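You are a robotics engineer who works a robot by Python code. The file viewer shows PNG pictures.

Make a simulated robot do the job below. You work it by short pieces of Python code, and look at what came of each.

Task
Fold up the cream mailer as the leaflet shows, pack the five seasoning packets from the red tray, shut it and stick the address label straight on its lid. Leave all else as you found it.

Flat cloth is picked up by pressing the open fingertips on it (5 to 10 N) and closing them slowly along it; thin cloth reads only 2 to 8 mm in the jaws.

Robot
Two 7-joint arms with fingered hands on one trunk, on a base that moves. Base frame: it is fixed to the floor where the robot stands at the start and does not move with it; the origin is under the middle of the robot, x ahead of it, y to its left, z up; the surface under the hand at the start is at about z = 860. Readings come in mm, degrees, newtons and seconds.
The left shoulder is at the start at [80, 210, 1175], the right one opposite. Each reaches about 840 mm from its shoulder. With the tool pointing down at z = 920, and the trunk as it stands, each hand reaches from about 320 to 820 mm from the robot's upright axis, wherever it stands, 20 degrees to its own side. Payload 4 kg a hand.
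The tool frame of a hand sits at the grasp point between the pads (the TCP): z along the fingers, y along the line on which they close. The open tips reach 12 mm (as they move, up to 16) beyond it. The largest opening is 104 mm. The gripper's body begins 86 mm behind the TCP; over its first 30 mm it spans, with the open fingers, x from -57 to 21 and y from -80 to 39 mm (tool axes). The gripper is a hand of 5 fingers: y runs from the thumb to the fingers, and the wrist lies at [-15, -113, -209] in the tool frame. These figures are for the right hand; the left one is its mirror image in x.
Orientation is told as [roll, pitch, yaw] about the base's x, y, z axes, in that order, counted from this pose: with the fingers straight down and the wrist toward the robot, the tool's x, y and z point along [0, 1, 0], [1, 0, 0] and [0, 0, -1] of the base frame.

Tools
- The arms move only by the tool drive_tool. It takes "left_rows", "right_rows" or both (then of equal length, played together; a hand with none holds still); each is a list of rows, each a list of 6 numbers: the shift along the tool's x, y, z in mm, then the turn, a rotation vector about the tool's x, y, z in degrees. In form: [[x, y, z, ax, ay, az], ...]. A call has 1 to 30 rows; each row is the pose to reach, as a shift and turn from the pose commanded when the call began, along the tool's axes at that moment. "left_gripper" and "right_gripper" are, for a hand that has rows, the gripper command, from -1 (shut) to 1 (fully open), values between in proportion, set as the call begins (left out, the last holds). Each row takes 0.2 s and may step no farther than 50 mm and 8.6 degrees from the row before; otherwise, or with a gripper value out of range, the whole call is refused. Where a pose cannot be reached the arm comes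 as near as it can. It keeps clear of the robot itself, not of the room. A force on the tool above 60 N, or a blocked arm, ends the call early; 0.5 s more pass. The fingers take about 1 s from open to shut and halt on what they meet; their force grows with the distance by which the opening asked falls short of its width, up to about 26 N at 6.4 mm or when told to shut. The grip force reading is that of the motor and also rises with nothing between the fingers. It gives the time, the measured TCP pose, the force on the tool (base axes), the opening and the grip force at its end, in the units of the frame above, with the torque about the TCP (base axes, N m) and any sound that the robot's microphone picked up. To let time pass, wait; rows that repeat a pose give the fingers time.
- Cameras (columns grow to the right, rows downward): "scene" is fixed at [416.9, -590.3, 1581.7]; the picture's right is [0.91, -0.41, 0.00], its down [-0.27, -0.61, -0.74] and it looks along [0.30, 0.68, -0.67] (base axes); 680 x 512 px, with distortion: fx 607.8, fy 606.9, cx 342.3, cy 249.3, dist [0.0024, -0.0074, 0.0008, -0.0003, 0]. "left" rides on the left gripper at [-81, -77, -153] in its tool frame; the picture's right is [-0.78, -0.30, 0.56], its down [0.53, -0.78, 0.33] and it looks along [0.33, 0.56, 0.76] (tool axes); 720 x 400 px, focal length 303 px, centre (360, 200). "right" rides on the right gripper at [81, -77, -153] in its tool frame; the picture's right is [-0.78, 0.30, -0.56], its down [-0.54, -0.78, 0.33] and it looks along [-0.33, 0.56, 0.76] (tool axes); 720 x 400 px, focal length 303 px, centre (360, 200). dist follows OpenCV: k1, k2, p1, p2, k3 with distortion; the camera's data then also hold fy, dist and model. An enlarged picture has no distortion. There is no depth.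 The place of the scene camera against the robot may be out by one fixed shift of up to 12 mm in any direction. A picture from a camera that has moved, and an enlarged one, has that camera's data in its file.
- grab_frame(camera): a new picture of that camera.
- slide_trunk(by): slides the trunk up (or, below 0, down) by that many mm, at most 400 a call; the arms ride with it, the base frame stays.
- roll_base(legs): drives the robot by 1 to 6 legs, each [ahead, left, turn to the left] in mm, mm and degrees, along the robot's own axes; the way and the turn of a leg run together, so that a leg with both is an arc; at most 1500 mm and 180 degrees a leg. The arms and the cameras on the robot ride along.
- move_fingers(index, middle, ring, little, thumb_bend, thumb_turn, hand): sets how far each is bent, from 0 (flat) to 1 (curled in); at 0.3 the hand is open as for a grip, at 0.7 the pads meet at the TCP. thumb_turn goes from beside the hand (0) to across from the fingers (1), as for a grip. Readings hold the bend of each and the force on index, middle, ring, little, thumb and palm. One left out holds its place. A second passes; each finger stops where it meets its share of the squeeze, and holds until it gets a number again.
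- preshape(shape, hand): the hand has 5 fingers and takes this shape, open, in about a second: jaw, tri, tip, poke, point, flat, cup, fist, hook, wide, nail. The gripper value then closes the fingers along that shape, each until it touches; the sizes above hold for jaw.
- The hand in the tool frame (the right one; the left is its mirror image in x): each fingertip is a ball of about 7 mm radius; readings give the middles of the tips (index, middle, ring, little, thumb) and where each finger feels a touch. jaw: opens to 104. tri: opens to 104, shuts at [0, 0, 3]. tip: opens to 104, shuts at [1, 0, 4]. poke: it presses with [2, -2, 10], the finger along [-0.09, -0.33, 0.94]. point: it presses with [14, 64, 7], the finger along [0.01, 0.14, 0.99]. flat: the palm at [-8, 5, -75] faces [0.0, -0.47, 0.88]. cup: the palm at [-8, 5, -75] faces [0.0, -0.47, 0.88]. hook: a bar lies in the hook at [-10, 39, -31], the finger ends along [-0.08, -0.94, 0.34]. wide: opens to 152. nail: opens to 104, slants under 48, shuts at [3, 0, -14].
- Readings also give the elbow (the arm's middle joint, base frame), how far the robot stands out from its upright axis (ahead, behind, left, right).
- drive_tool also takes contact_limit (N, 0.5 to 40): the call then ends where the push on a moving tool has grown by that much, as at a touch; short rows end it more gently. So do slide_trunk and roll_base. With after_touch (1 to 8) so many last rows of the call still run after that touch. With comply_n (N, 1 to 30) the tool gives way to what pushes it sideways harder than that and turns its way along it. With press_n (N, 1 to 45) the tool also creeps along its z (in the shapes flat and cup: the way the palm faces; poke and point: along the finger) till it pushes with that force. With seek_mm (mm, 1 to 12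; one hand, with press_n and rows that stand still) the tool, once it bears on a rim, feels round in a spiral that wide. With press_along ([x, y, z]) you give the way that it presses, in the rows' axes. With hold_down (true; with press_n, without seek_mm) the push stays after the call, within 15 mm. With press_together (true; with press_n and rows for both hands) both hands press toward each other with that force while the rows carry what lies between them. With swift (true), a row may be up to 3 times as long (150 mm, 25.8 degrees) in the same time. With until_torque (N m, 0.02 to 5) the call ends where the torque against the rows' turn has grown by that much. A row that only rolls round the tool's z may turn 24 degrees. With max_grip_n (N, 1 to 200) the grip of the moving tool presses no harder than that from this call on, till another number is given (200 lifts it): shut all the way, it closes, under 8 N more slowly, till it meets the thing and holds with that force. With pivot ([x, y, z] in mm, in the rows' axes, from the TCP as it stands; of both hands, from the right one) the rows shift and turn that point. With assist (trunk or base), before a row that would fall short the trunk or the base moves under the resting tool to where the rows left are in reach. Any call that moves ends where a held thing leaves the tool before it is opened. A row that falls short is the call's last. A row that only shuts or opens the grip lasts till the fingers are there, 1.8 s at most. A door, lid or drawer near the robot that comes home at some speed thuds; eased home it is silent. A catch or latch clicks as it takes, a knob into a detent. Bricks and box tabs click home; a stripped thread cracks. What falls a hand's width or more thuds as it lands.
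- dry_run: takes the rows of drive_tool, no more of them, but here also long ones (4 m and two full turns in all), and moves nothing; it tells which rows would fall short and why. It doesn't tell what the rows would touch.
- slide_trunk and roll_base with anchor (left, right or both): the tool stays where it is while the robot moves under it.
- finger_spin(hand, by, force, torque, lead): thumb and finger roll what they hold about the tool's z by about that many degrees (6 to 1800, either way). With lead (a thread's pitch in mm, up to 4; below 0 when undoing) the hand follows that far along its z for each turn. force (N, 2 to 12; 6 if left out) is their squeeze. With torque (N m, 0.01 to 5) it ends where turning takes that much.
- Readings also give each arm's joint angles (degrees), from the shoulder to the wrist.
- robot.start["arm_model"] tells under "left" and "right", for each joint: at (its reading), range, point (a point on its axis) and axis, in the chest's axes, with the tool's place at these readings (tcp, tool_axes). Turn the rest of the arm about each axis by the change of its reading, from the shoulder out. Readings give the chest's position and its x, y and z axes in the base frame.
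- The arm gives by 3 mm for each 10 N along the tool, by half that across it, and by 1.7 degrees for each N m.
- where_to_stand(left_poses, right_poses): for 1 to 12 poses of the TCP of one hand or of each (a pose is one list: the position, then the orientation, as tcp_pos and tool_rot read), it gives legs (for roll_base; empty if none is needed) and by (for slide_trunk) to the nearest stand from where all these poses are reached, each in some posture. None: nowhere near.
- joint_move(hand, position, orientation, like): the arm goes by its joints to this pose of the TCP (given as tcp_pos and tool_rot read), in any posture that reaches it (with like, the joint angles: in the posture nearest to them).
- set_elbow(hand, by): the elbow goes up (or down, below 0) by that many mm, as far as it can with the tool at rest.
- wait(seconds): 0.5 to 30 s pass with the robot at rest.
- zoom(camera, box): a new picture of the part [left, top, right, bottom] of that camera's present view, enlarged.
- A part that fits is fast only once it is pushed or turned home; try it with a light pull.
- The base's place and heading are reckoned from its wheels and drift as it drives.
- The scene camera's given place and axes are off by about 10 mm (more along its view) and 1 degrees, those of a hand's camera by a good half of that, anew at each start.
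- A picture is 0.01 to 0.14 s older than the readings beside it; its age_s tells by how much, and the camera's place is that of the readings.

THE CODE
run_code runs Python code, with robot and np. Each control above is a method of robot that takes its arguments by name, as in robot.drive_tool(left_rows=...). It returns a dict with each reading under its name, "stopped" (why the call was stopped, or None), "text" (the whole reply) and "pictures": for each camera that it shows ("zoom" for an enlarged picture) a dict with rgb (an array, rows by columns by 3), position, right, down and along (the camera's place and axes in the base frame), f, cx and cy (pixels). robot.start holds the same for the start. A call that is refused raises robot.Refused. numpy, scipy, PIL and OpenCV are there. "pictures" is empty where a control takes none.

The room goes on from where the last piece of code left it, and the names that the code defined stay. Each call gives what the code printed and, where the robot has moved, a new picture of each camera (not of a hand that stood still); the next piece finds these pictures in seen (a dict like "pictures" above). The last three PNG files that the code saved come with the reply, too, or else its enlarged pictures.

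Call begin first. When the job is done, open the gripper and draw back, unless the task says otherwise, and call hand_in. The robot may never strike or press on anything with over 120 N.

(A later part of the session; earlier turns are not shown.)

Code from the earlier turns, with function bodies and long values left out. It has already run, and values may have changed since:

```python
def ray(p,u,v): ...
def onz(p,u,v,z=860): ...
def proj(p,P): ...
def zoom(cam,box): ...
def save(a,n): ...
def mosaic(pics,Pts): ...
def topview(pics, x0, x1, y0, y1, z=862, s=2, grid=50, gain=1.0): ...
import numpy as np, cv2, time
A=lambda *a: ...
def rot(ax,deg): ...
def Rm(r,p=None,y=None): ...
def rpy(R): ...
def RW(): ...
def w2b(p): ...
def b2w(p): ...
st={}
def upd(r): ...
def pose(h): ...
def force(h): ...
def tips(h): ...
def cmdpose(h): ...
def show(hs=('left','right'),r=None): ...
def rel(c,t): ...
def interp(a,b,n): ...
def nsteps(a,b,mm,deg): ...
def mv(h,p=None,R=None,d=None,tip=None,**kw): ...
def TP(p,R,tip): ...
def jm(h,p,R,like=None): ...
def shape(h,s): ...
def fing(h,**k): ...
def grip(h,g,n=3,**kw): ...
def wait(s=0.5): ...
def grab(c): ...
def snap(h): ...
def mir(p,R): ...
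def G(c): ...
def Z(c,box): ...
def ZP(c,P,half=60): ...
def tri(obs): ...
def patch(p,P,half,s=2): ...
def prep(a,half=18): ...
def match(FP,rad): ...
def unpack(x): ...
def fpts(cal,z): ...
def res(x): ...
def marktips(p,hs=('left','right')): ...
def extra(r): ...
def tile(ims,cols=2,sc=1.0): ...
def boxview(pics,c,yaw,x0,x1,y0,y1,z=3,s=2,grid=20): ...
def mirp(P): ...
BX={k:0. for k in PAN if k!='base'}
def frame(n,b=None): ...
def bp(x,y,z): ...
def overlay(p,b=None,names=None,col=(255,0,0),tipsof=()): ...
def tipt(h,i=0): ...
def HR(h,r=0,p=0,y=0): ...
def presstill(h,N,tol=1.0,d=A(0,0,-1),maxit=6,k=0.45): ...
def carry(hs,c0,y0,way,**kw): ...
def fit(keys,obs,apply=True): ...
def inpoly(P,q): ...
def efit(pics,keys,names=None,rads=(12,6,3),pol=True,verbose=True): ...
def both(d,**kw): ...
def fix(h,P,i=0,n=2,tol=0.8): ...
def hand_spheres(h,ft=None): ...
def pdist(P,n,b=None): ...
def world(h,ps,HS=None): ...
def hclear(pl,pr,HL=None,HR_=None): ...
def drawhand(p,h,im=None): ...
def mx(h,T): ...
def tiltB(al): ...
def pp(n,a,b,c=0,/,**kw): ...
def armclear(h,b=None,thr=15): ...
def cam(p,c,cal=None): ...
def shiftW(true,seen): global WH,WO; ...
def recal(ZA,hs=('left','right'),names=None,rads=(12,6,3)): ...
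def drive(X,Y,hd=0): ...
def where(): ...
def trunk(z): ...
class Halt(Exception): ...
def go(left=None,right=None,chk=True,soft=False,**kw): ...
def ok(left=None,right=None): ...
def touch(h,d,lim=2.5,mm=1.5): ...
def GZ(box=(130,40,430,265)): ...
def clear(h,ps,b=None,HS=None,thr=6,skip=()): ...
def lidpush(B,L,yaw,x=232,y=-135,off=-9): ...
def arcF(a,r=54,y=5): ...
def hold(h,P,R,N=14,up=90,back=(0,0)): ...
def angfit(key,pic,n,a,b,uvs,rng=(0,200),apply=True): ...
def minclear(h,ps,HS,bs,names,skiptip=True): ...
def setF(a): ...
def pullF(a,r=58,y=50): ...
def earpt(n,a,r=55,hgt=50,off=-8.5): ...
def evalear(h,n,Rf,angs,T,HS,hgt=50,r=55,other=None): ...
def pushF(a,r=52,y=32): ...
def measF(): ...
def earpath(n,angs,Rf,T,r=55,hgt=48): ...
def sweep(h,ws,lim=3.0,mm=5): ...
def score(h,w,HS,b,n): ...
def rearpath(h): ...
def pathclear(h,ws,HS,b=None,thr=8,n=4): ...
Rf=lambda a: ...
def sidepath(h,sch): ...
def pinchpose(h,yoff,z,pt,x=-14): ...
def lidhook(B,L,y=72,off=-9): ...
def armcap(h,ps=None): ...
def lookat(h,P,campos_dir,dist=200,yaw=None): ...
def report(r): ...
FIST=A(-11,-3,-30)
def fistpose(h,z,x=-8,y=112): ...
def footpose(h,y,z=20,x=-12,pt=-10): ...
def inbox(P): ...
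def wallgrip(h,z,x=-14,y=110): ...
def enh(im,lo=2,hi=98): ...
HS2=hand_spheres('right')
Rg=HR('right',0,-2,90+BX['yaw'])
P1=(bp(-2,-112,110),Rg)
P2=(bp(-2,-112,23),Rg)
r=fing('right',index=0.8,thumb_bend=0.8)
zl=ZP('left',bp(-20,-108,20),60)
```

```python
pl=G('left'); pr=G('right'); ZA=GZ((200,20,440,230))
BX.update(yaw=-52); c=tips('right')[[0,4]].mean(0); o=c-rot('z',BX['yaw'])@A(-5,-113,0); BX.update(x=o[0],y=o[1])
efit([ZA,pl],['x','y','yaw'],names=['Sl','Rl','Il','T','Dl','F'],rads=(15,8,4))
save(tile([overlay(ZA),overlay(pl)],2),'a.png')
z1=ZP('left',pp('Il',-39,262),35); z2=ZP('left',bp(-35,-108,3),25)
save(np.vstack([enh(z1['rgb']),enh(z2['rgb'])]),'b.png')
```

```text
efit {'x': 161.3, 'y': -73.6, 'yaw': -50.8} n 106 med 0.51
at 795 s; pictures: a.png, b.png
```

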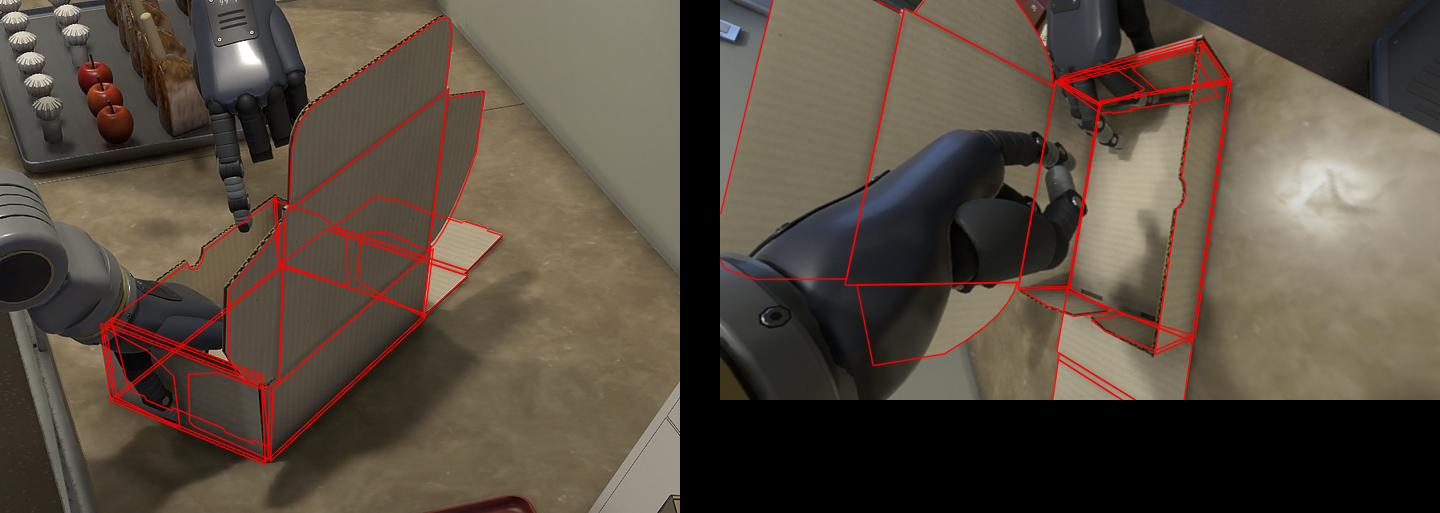

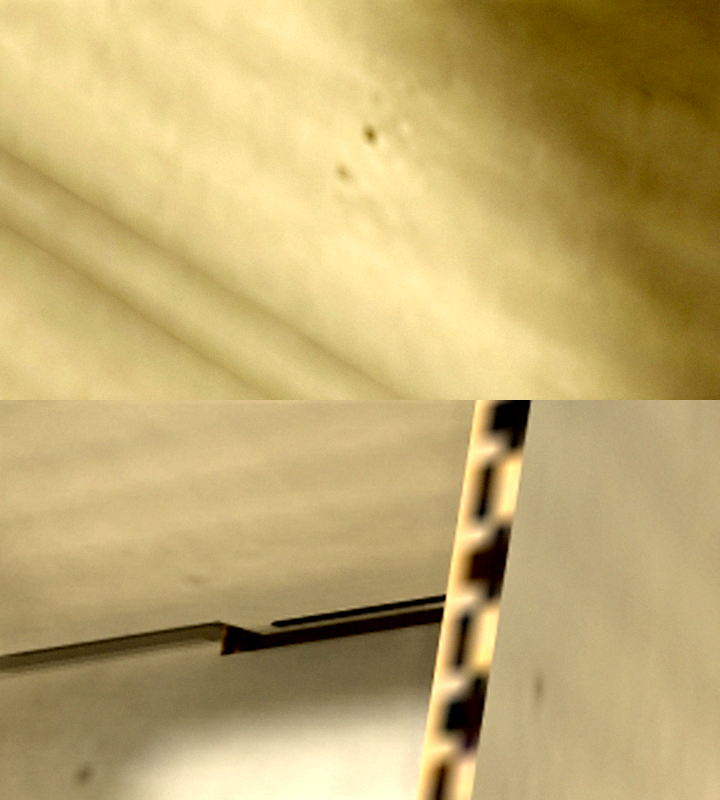

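```python
z1=ZP('right',bp(-72,-113,70),30); z2=ZP('left',bp(-72,-113,70),30)
o=dict(z1);o['rgb']=enh(z1['rgb']); o2=dict(z2); o2['rgb']=enh(z2['rgb'])
save(tile([o['rgb'],o2['rgb'],overlay(o,names=['Sr','Rr','Ir','F']),overlay(o2,names=['Sr','Rr','Ir','F'])],2),'a.png')
print(inbox(z1['position']),inbox(z2['position']))
```

```text
[-103.5 -192.6  167.5] [-168.9   30.3  274. ]
at 795 s; pictures: a.png
```

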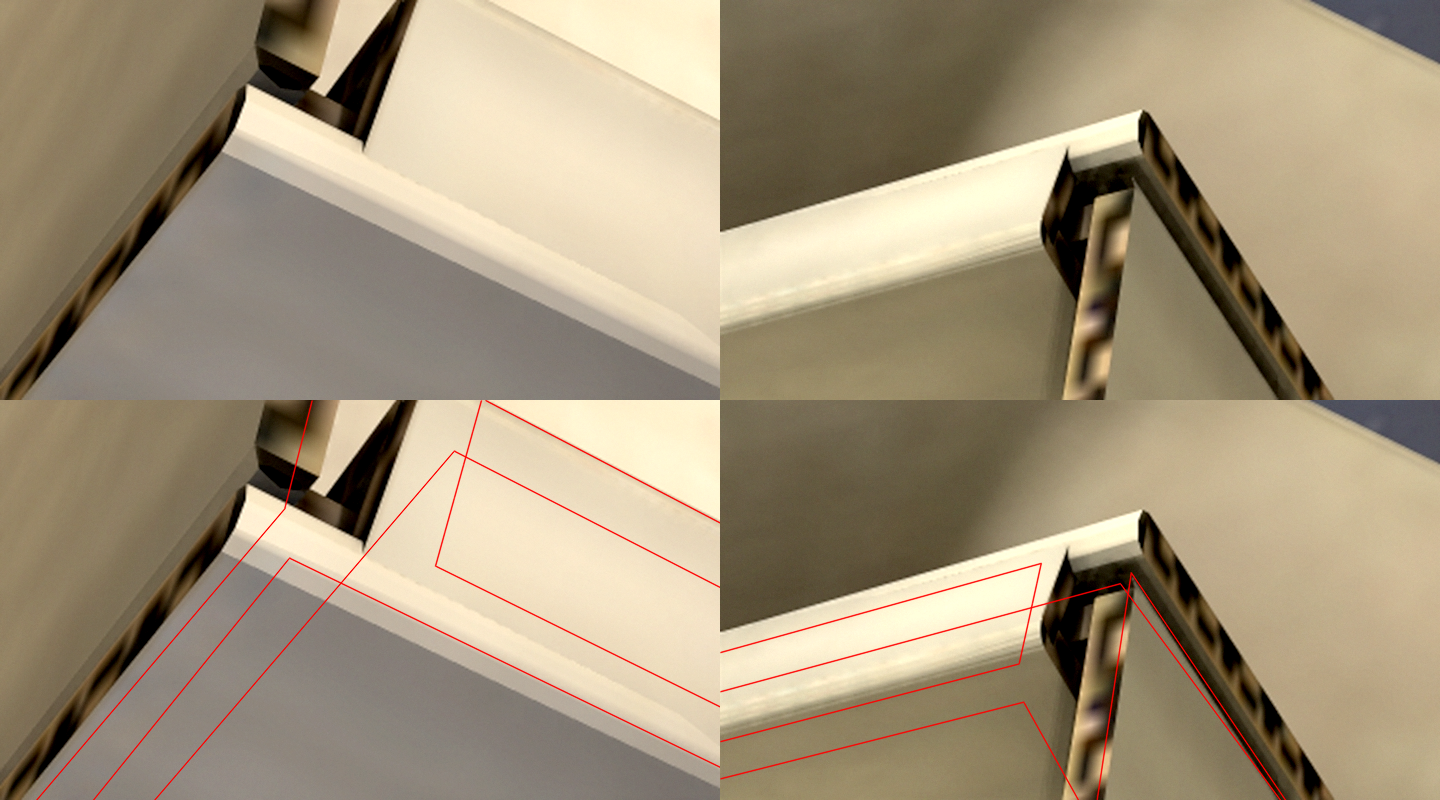

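```python
def plane(p,a,b):
    n=np.cross(ray(p,*a),ray(p,*b)); return n/np.linalg.norm(n)
for p,long_,short in ((z1,((222,152),(718,388)),((365,150),(416,0))),(z2,((0,231),(423,110)),((348,148),(324,212)))):
    n=plane(p,*long_); dx=np.cross(n,A(0,0,1)); dx/=np.linalg.norm(dx)
    if dx@rot('z',BX['yaw'])[:,0]<0: dx=-dx
    d=np.cross(plane(p,*short),dx); d/=np.linalg.norm(d); dy=np.cross(A(0,0,1),dx)
    if d@dy<0: d=-d
    print('yaw',np.degrees(np.arctan2(dx[1],dx[0])),'bridge rises inward by',np.degrees(np.arcsin(d[2])))
print(inbox(tri([(z1,(365,150)),(z2,(348,148))])),inbox(tri([(z1,(247,86)),(z2,(414,133))])))
```

```text
yaw -50.439039414367656 bridge rises inward by 17.686988696202352
yaw -50.581089647683314 bridge rises inward by 20.40399027297938
[ -73.  -113.9   73.8] [ -77.2 -113.7   73.9]
at 795 s; pictures: none, as the robot has not moved
```

```python
BX.update(Rr=70,Sr=90,Ir=110,yaw=-50.5)
fing('right',index=0.45,thumb_bend=0.42); wait(2.5); show('right'); print(inbox(tips('right')))
z2=ZP('left',bp(-35,-108,3),25)
mv('right',d=[0,0,100],mm=15)
shape('right','hook'); grip('right',-1,6)
print(np.array(st['right_fingertips']))
pl=G('left'); ZA=GZ((200,20,440,230))
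efit([ZA,pl],['x','y','yaw'],names=['Sl','Rl','Il','T','Dl','F'],rads=(8,4))
z3=ZP('left',bp(35,-108,3),25)
save(np.vstack([enh(z2['rgb']),enh(z3['rgb'])]),'b.png'); save(tile([overlay(ZA),overlay(pl)],2),'a.png')
```

```text
right p [  63.7 -145.6   22.9] rpy [-0.1 -2.1 26.3] F [-1.1 -0.4 -0.8] w 69.3 ff [0.0, 0.1, 0.0, 0.0, 0.0, 0.1] q [38, 6, -43, 93, 19, -62, -24]
[[  -2.8  -80.7   19.9]
 [  19.8  -57.5   22.5]
 [  36.1  -62.6   28. ]
 [  50.6  -72.5   47.5]
 [  -9.7 -165.5   19.4]]
[[  7.8   2.2 -58.8]
 [ -9.7   2.1 -57. ]
 [-27.4  -0.4 -59.8]
 [-44.4  -1.7 -61.2]
 [ 38.7  52.1 -43.3]]
efit {'x': 160.0, 'y': -73.9, 'yaw': -50.8} n 102 med 0.59
at 805 s; pictures: scene, right, b.png, a.png
```

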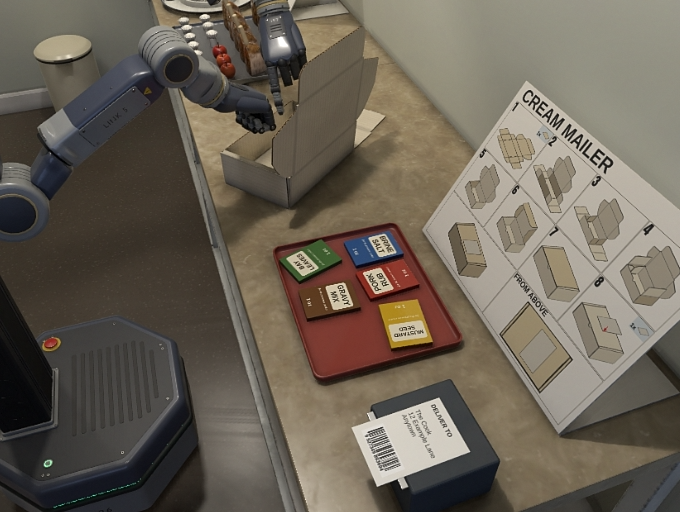

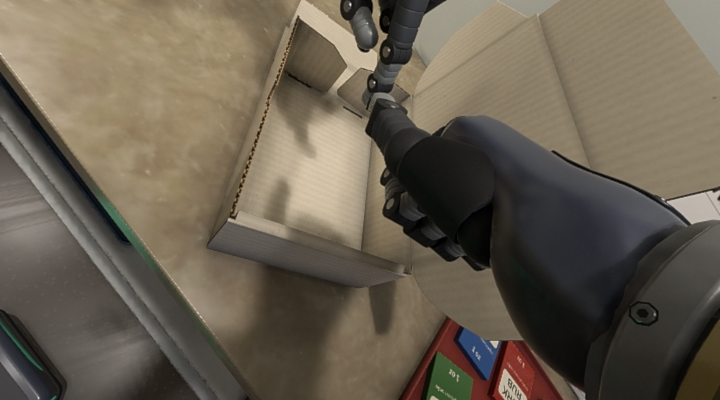

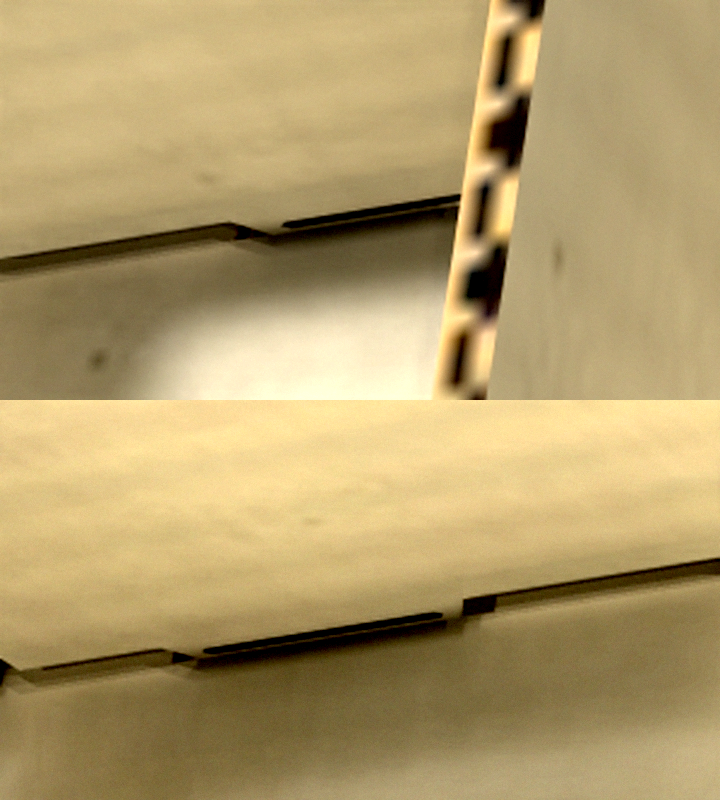

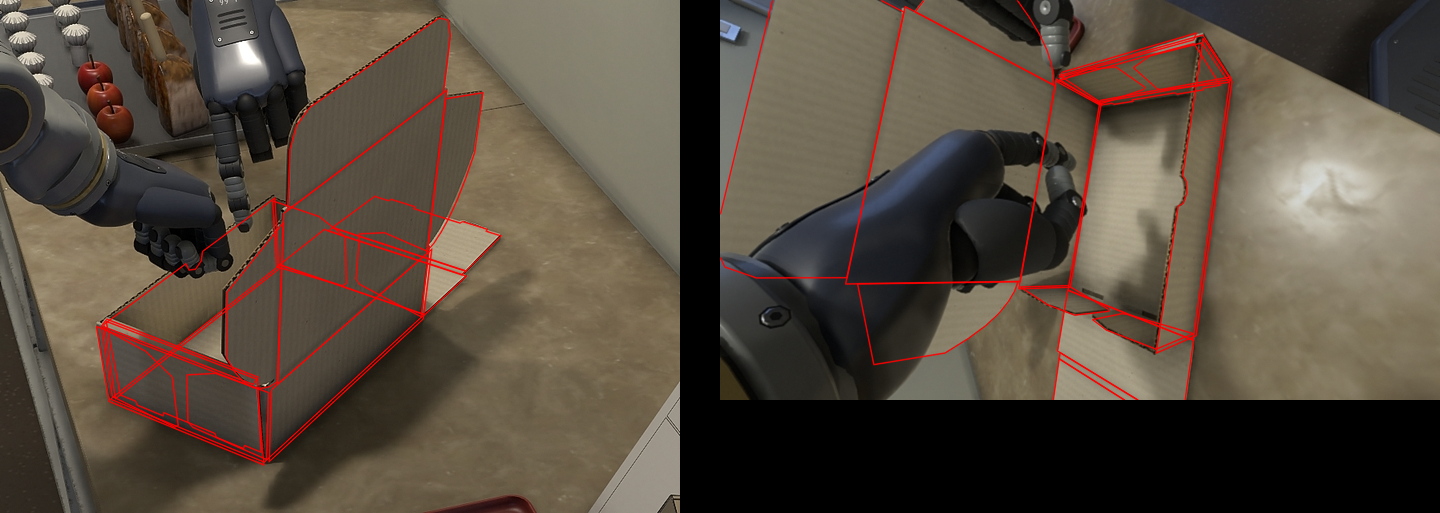

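```python
HSf=hand_spheres('right')
W=[fistpose('right',130,x=-3),fistpose('right',84,x=-3)]
print(pathclear('right',W,HSf,thr=12),ok(right=W),hclear(pose('left'),W[0]))
go(right=W)
r=mv('right',d=[0,0,-14],mm=1.5,contact_limit=3)
def fz(h='right'):
    p,R=pose(h); return inbox(p+R@mx(h,FIST))
print(fz(),force('right'))
for N in (10,18,25,32):
    presstill('right',N,tol=1.5); print(N,fz(),force('right'),st['right_finger forces'])
z3=ZP('left',bp(35,-108,3),25); z2=ZP('left',bp(-35,-108,3),25)
save(np.vstack([enh(z2['rgb']),enh(z3['rgb'])]),'b.png')
```

```text
{'Rr': ('f1m', 1), 'BEr': ('f3m', 7), 'Sr': ('f3m', 4), 'Ir': ('f2p', 2)} ok ('f0p', 'tip4', 60)
[  -1.5 -111.7   72.8] [-0.1 -0.1 -0.5]
10 [  -3.6 -112.2   69.4] [ 1.   0.9 10.1] [0.0, 10.7, 0.0, 0.0, 0.0, 0.1]
  >>  ['heard: click, click']
18 [  -3.6 -112.3   69.1] [-1.1  1.7 17.4] [0.0, 16.9, 0.0, 0.1, 0.0, 0.0]
25 [  -2.7 -111.4   68. ] [-0.3  0.2 25. ] [0.0, 24.6, 0.0, 0.1, 0.0, 0.0]
32 [  -3.1 -112.2   68.8] [-1.5  2.9 30.9] [0.0, 31.3, 0.0, 0.0, 0.0, 0.0]
at 815 s; pictures: scene, right, b.png
```

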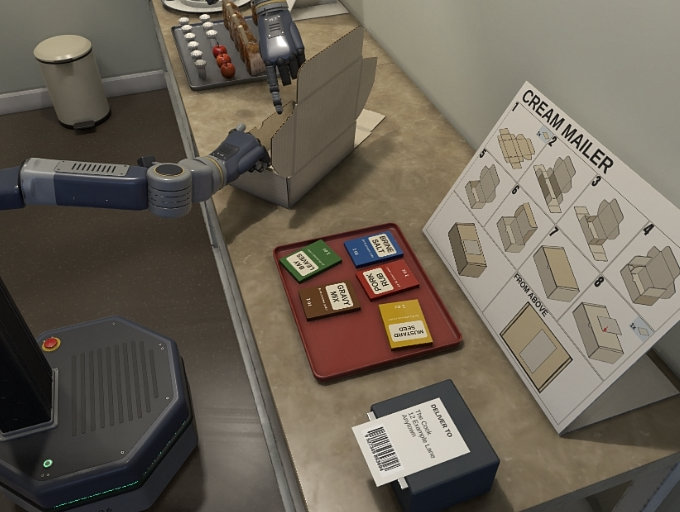

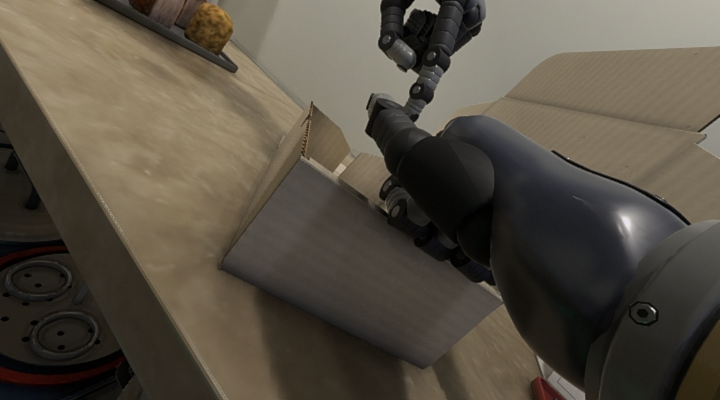

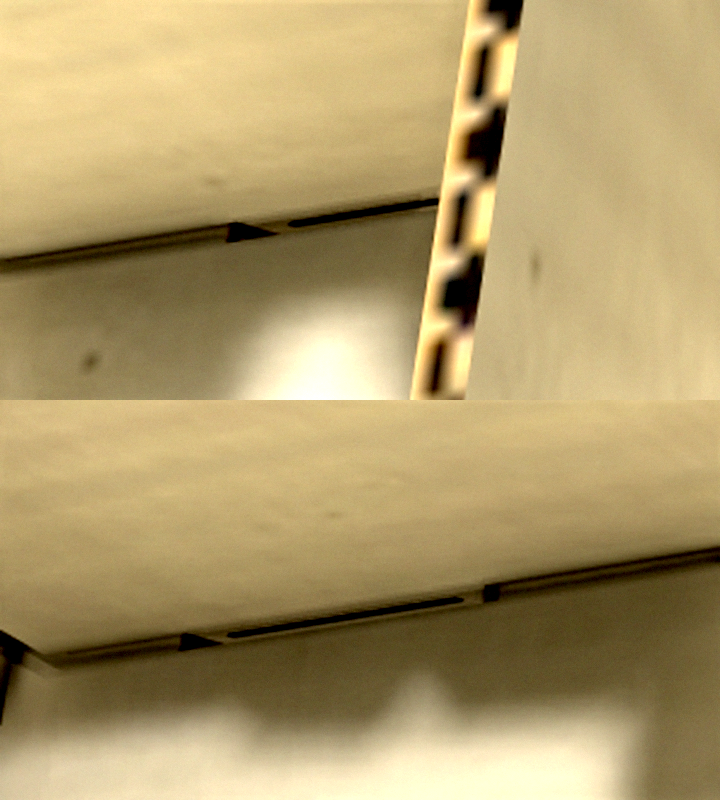

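```python
go(right=[fistpose('right',85,x=-3),fistpose('right',140,x=-3)],mm=12)
BX.update(Rr=88,Ir=92)
z3=ZP('left',bp(35,-108,3),25); z2=ZP('left',bp(-35,-108,3),25)
save(np.vstack([enh(z2['rgb']),enh(z3['rgb'])]),'b.png')
Pr=(A(-30,-260,170),Rm(0,-10,30)); print(ok(right=Pr),pathclear('right',[Pr],HSf,thr=20))
go(right=Pr)
pl=G('left'); ZA=GZ((200,20,440,230))
efit([ZA,pl],['x','y','yaw','B'],names=['Sl','Rl','Il','T','Dl','F'],rads=(8,4))
save(tile([overlay(ZA),overlay(pl)],2),'a.png')
Rg=Rm(0,0,BX['yaw'])
P1=(bp(-75,45,140),Rg); print(ok(left=P1))
go(left=P1); shape('left','tip'); HSt=hand_spheres('left')
for z in (50,55,60): print(z,clear('left',(bp(-75,45,z),Rg),None,HSt,thr=12))
```

```text
ok {}
efit {'x': 160.0, 'y': -73.7, 'yaw': -50.5, 'B': 83.7} n 113 med 0.47
ok
50 {'F': ('f2p', -5)}
55 {'F': ('f2p', 0)}
60 {'F': ('f2p', 4)}
at 821 s; pictures: scene, right, left, b.png, a.png
```

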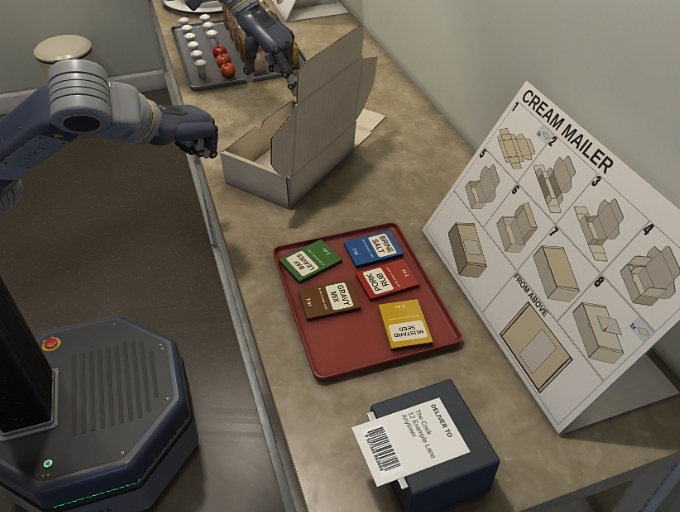

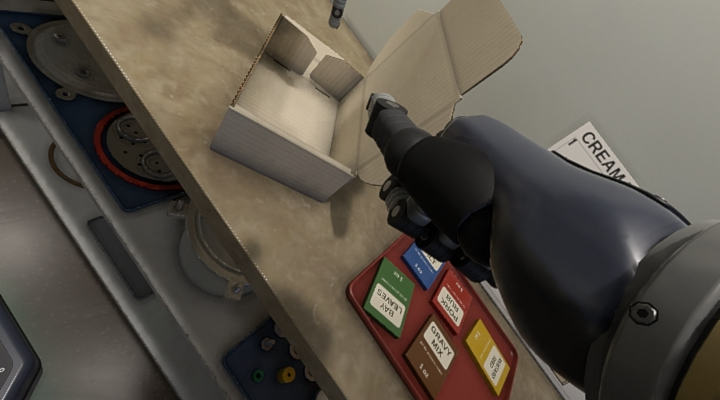

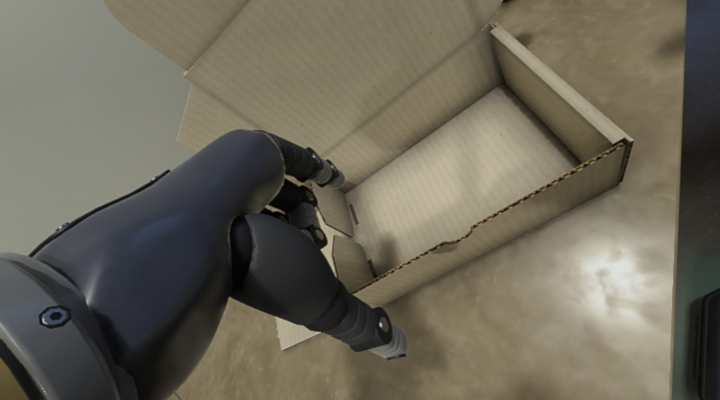

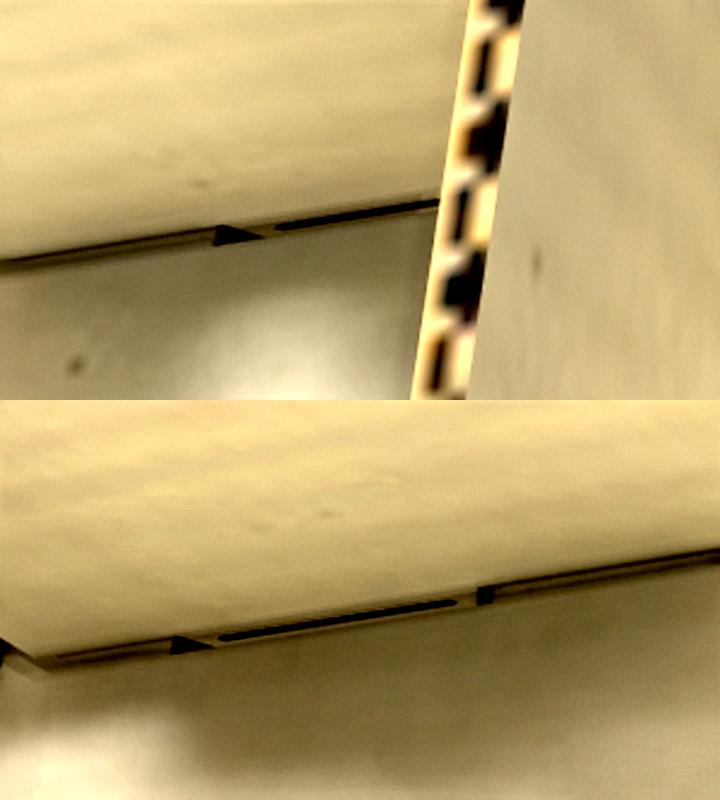

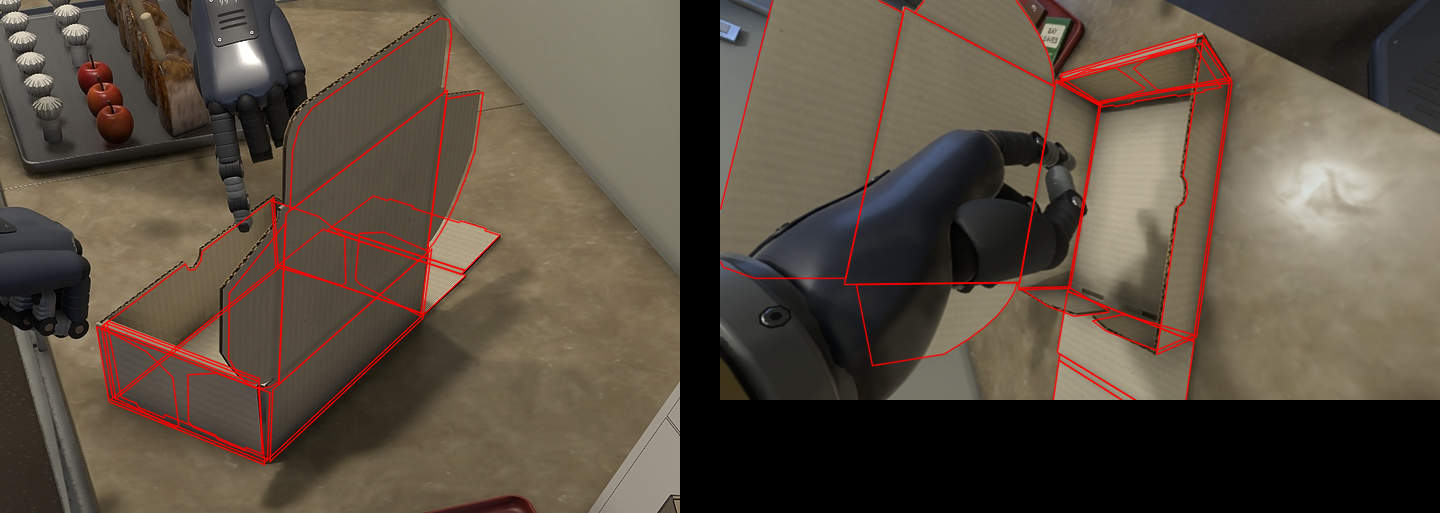

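```python
BX['B']=85.5
grip('left',-0.3,5)
go(left=(bp(-75,35,85),Rg)); go(left=(bp(-75,35,60),Rg),mm=4,contact_limit=2.5)
print(inbox(tips('left')))
grip('left',-1,6,max_grip_n=12); show('left'); print(inbox(tips('left')))
c0=A(BX['x'],BX['y']); y0=BX['yaw']
tgt=A(22,-50)
way=[(c0+(tgt-c0)*s,y0*(1-t)) for s,t in ((.25,.33),(.5,.66),(.75,.9),(1,1))]
c=cmdpose('left'); W=[]
for c1,y1 in way:
    Q=rot('z',y1-y0); W.append((Q@(c[0]-A(*c0,0))+A(*c1,0),Q@c[1]))
print([w[0] for w in W],ok(left=W),hclear(W[-1],pose('right')))
```

```text
[[ -49.8   35.2   54.9]
 [ -79.4   44.5  105.3]
 [ -82.7   60.6  113.9]
 [ -83.    72.3  119.6]
 [-101.3   36.1   55.5]]
left p [139.3   6.9  58.4] rpy [  0.   -0.1 -50.3] F [-0.2  0.8  0.3] w 0.0 ff [12.2, 0.1, 0.0, 0.0, 12.0, 0.0] q [27, 57, -87, 71, 61, -45, -6]
[[-68.4  35.5  54.4]
 [-78.1  43.8 115.2]
 [-81.4  60.5 123.1]
 [-82.1  72.2 127.3]
 [-80.7  34.8  54.9]]
[array([82.6,  3.5, 58.4]), array([29.4, -5.9, 58.4]), array([-15.5, -14.1,  58.4]), array([-53.4, -14.6,  58.4])] ok ('cam', 'thm', 132)
at 831 s; pictures: scene, left
```

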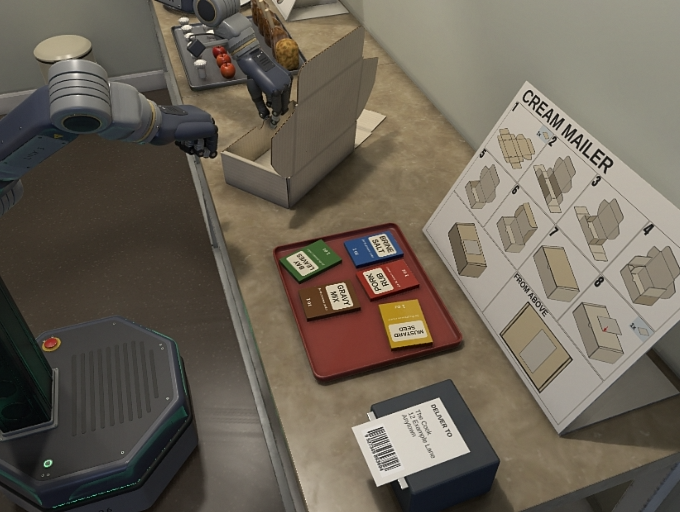

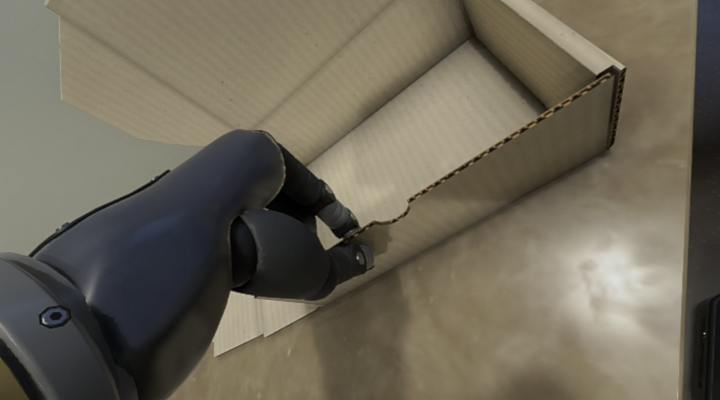

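```python
go(left=W[:2],mm=10,deg=3)
BX.update(x=way[1][0][0],y=way[1][0][1],yaw=way[1][1])
pl=G('left'); ZA=GZ(); show('left')
save(tile([overlay(ZA),overlay(pl)],2),'a.png')
```

```text
left p [29.7 -6.6 58.6] rpy [  0.   -0.2 -16.7] F [0.  0.6 2.1] w 0.0 ff [12.4, 0.0, 0.0, 0.1, 12.7, 0.1] q [33, 36, -92, 98, 8, -70, 52]
at 835 s; pictures: scene, left, a.png
```

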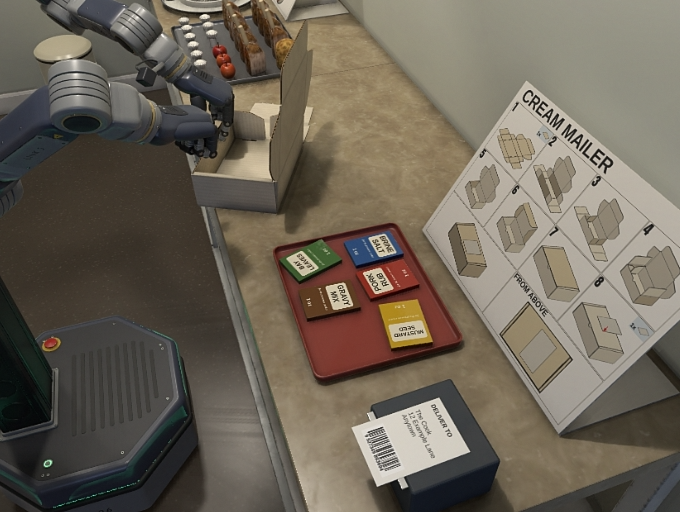

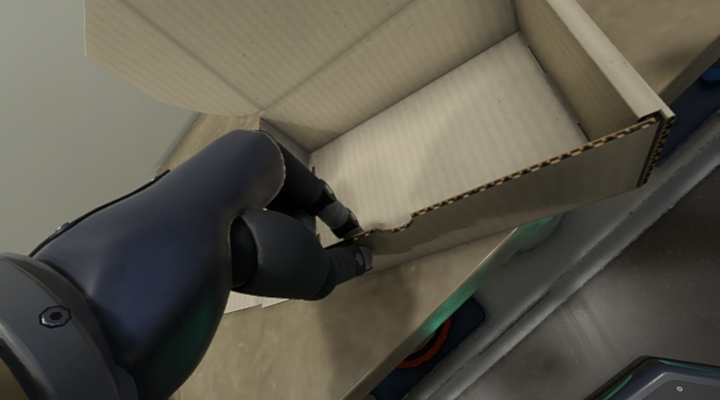

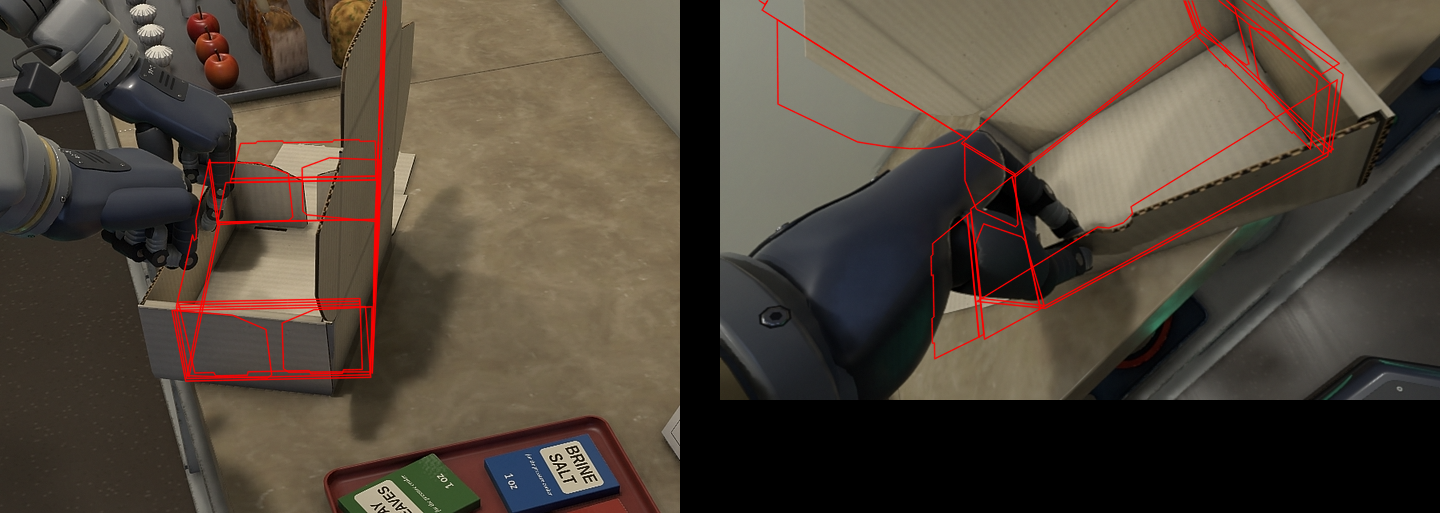

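```python
def refit_from_pinch(yaw,h='left',at=(-75,35)):
    c=tips(h)[[0,4]].mean(0); o=c-rot('z',yaw)@A(*at,0); BX.update(x=o[0],y=o[1],yaw=yaw)
refit_from_pinch(-28)
obs=[(ZA,'Sr',-75.5,-116.5,152,378),(ZA,'Sr',75.5,-116.5,334,393),(ZA,'Sr',-75.5,-187.5,139,307),(ZA,'Il',68.5,263,415,155),(pl,'Sr',-75.5,-116.5,645,183)]
fit(['x','y','yaw'],obs)
c=cmdpose('left'); pc=tips('left')[[0,4]].mean(0); print(inbox(pc))
at=inbox(pc)[:2]
R1=Rm(0,0,12); P=A(22,-50,0)+A(at[0],at[1],0); P[2]=pose('left')[0][2]+1
W=[((c[0]+P)/2*A(1,1,0)+A(12,0,P[2]),Rm(0,0,2)),(P+A(12,0,0),R1)]
print(ok(left=W))
go(left=W,mm=8,deg=3)
refit_from_pinch(0,at=at)
pl=G('left'); ZA=GZ(); show('left')
save(tile([overlay(ZA),overlay(pl)],2),'a.png')
```

```text
{'x': 81.4, 'y': -73.0, 'yaw': -27.6} res mm [1.3, 1.3, -0.2, 3.4, -0.4, 1.5, -0.5, 0.1, -2.3, 2.2]
[-75.8  34.2  54.6]
ok
left p [-41.  -15.2  57.8] rpy [-0.3 -0.2 11.6] F [0.5 1.3 0. ] w 0.0 ff [12.3, 0.1, 0.1, 0.1, 12.3, 0.1] q [19, 24, -89, 101, -13, -96, 81]
at 838 s; pictures: scene, left, a.png
```

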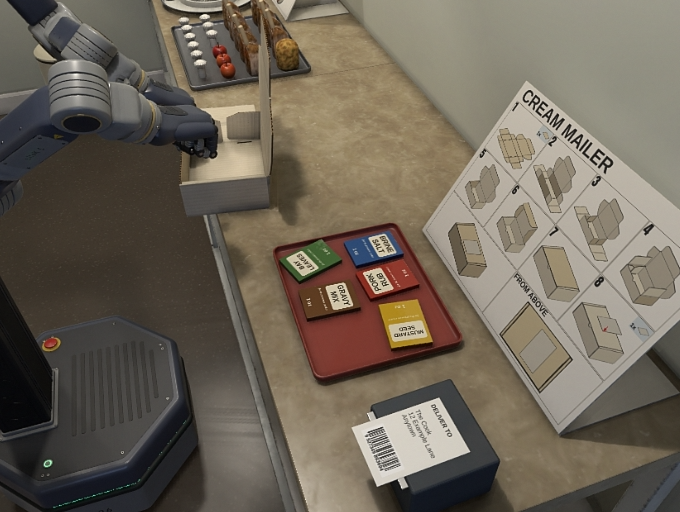

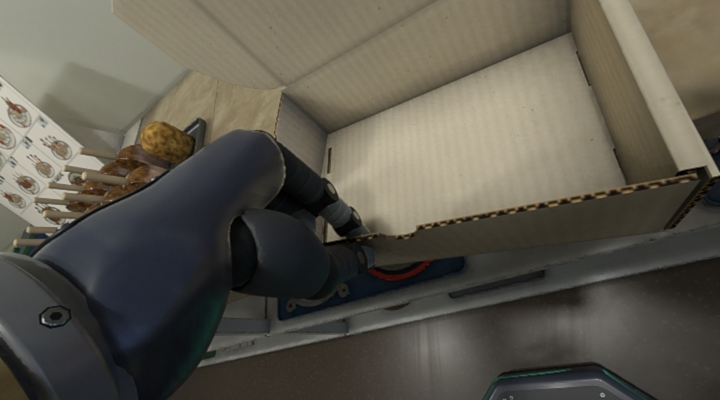

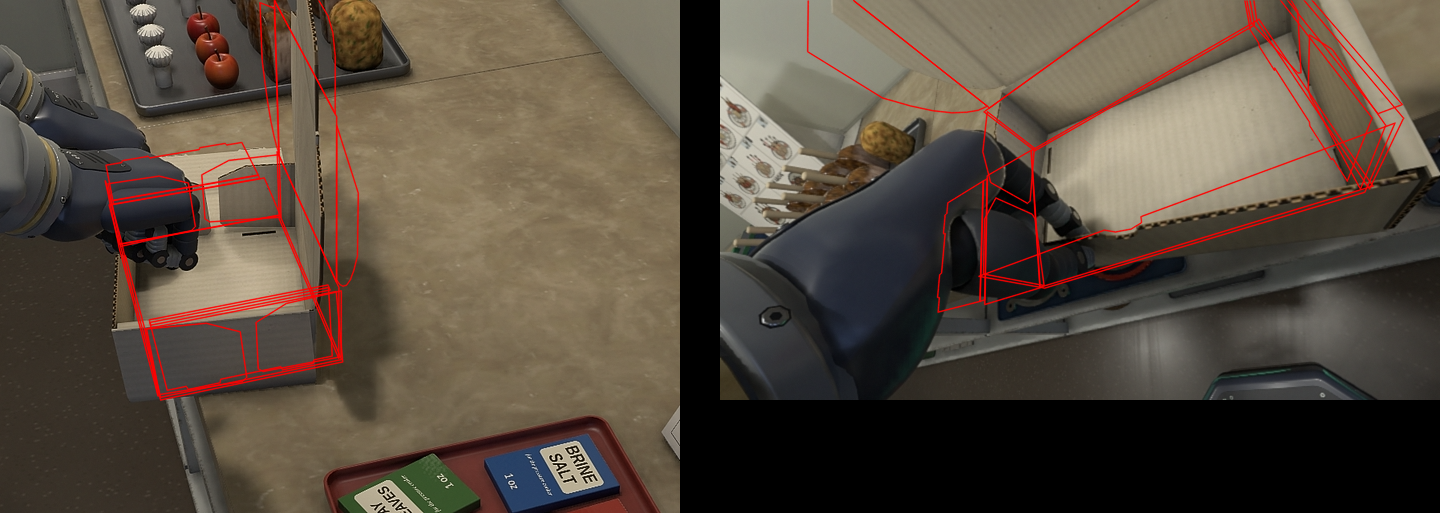

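```python
W=[(A(-50,-28,57.8),Rm(0,0,21))]
print(ok(left=W))
go(left=W,mm=4,deg=2,max_grip_n=20)
refit_from_pinch(2,at=at)
pl=G('left'); ZA=GZ(); show('left')
save(tile([overlay(ZA),overlay(pl)],2),'a.png')
```

```text
ok
left p [-51.1 -30.1  59.1] rpy [ 0.   0.  21.2] F [-0.1 -0.2 -0.4] w 0.0 ff [20.7, 0.1, 0.0, 0.0, 21.0, 0.0] q [5, 25, -79, 97, -13, -105, 91]
at 840 s; pictures: scene, left, a.png
```

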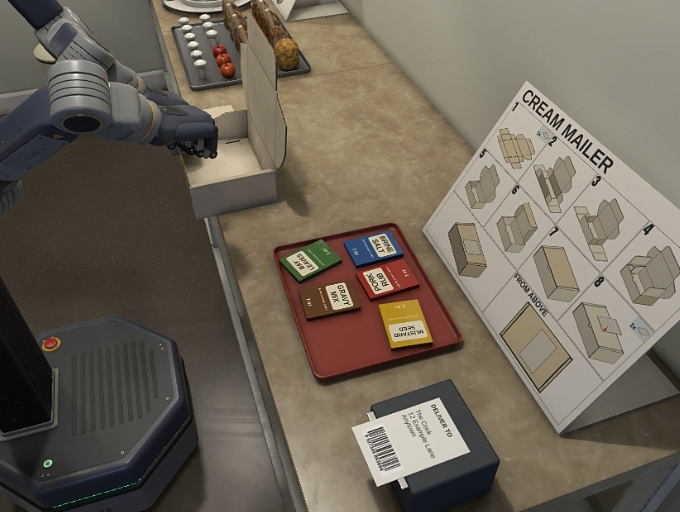

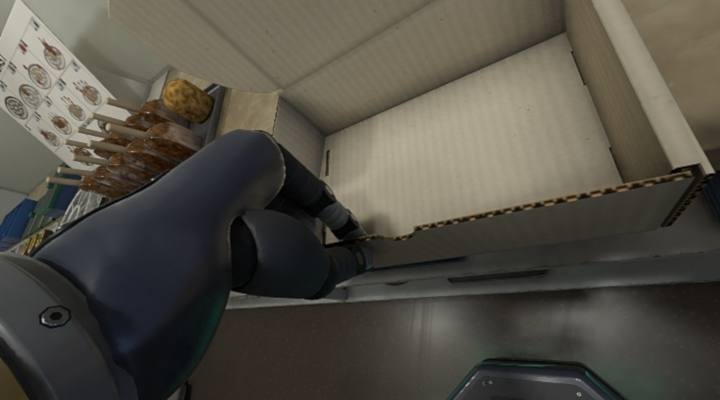

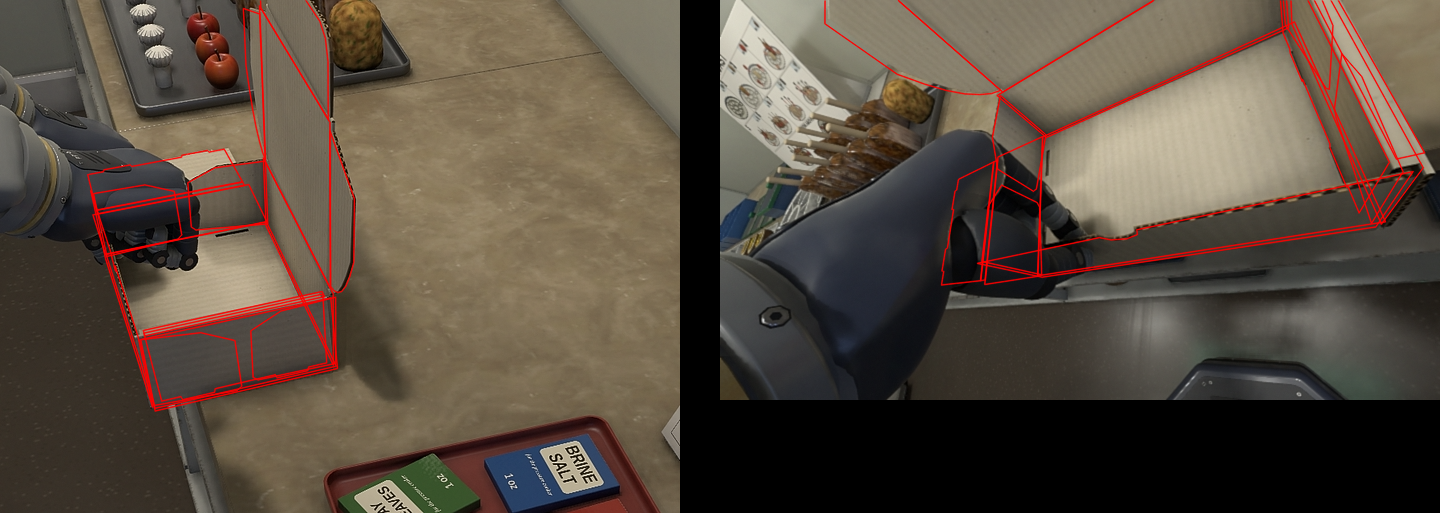

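```python
grip('left',-0.35,5,soft=True) if False else grip('left',-0.35,5)
V=(A(-60,60,150),Rm(0,-10,-25)); W=[(pose('left')[0]+A(0,0,60),Rm(0,-5,15)),V]; print(ok(left=W))
go(left=W,mm=15)
shape('left','point'); shape('right','point')
pl=G('left'); pr=G('right'); ZA=GZ()
efit([ZA,pl,pr],['x','y','yaw'],names=['Sl','Rl','Il','T','Dl','Dr','F'],rads=(6,3))
efit([ZA,pl,pr],['B','F'],names=['T','Dl','Dr','F'],rads=(6,3))
save(overlay(ZA),'a.png'); save(np.vstack([overlay(pl),overlay(pr)]),'b.png')
```

```text
ok
efit {'x': 27.3, 'y': -60.5, 'yaw': 1.3} n 153 med 0.66
efit {'B': 85.5, 'F': 91.7} n 93 med 0.92
at 848 s; pictures: scene, right, left, a.png, b.png
```

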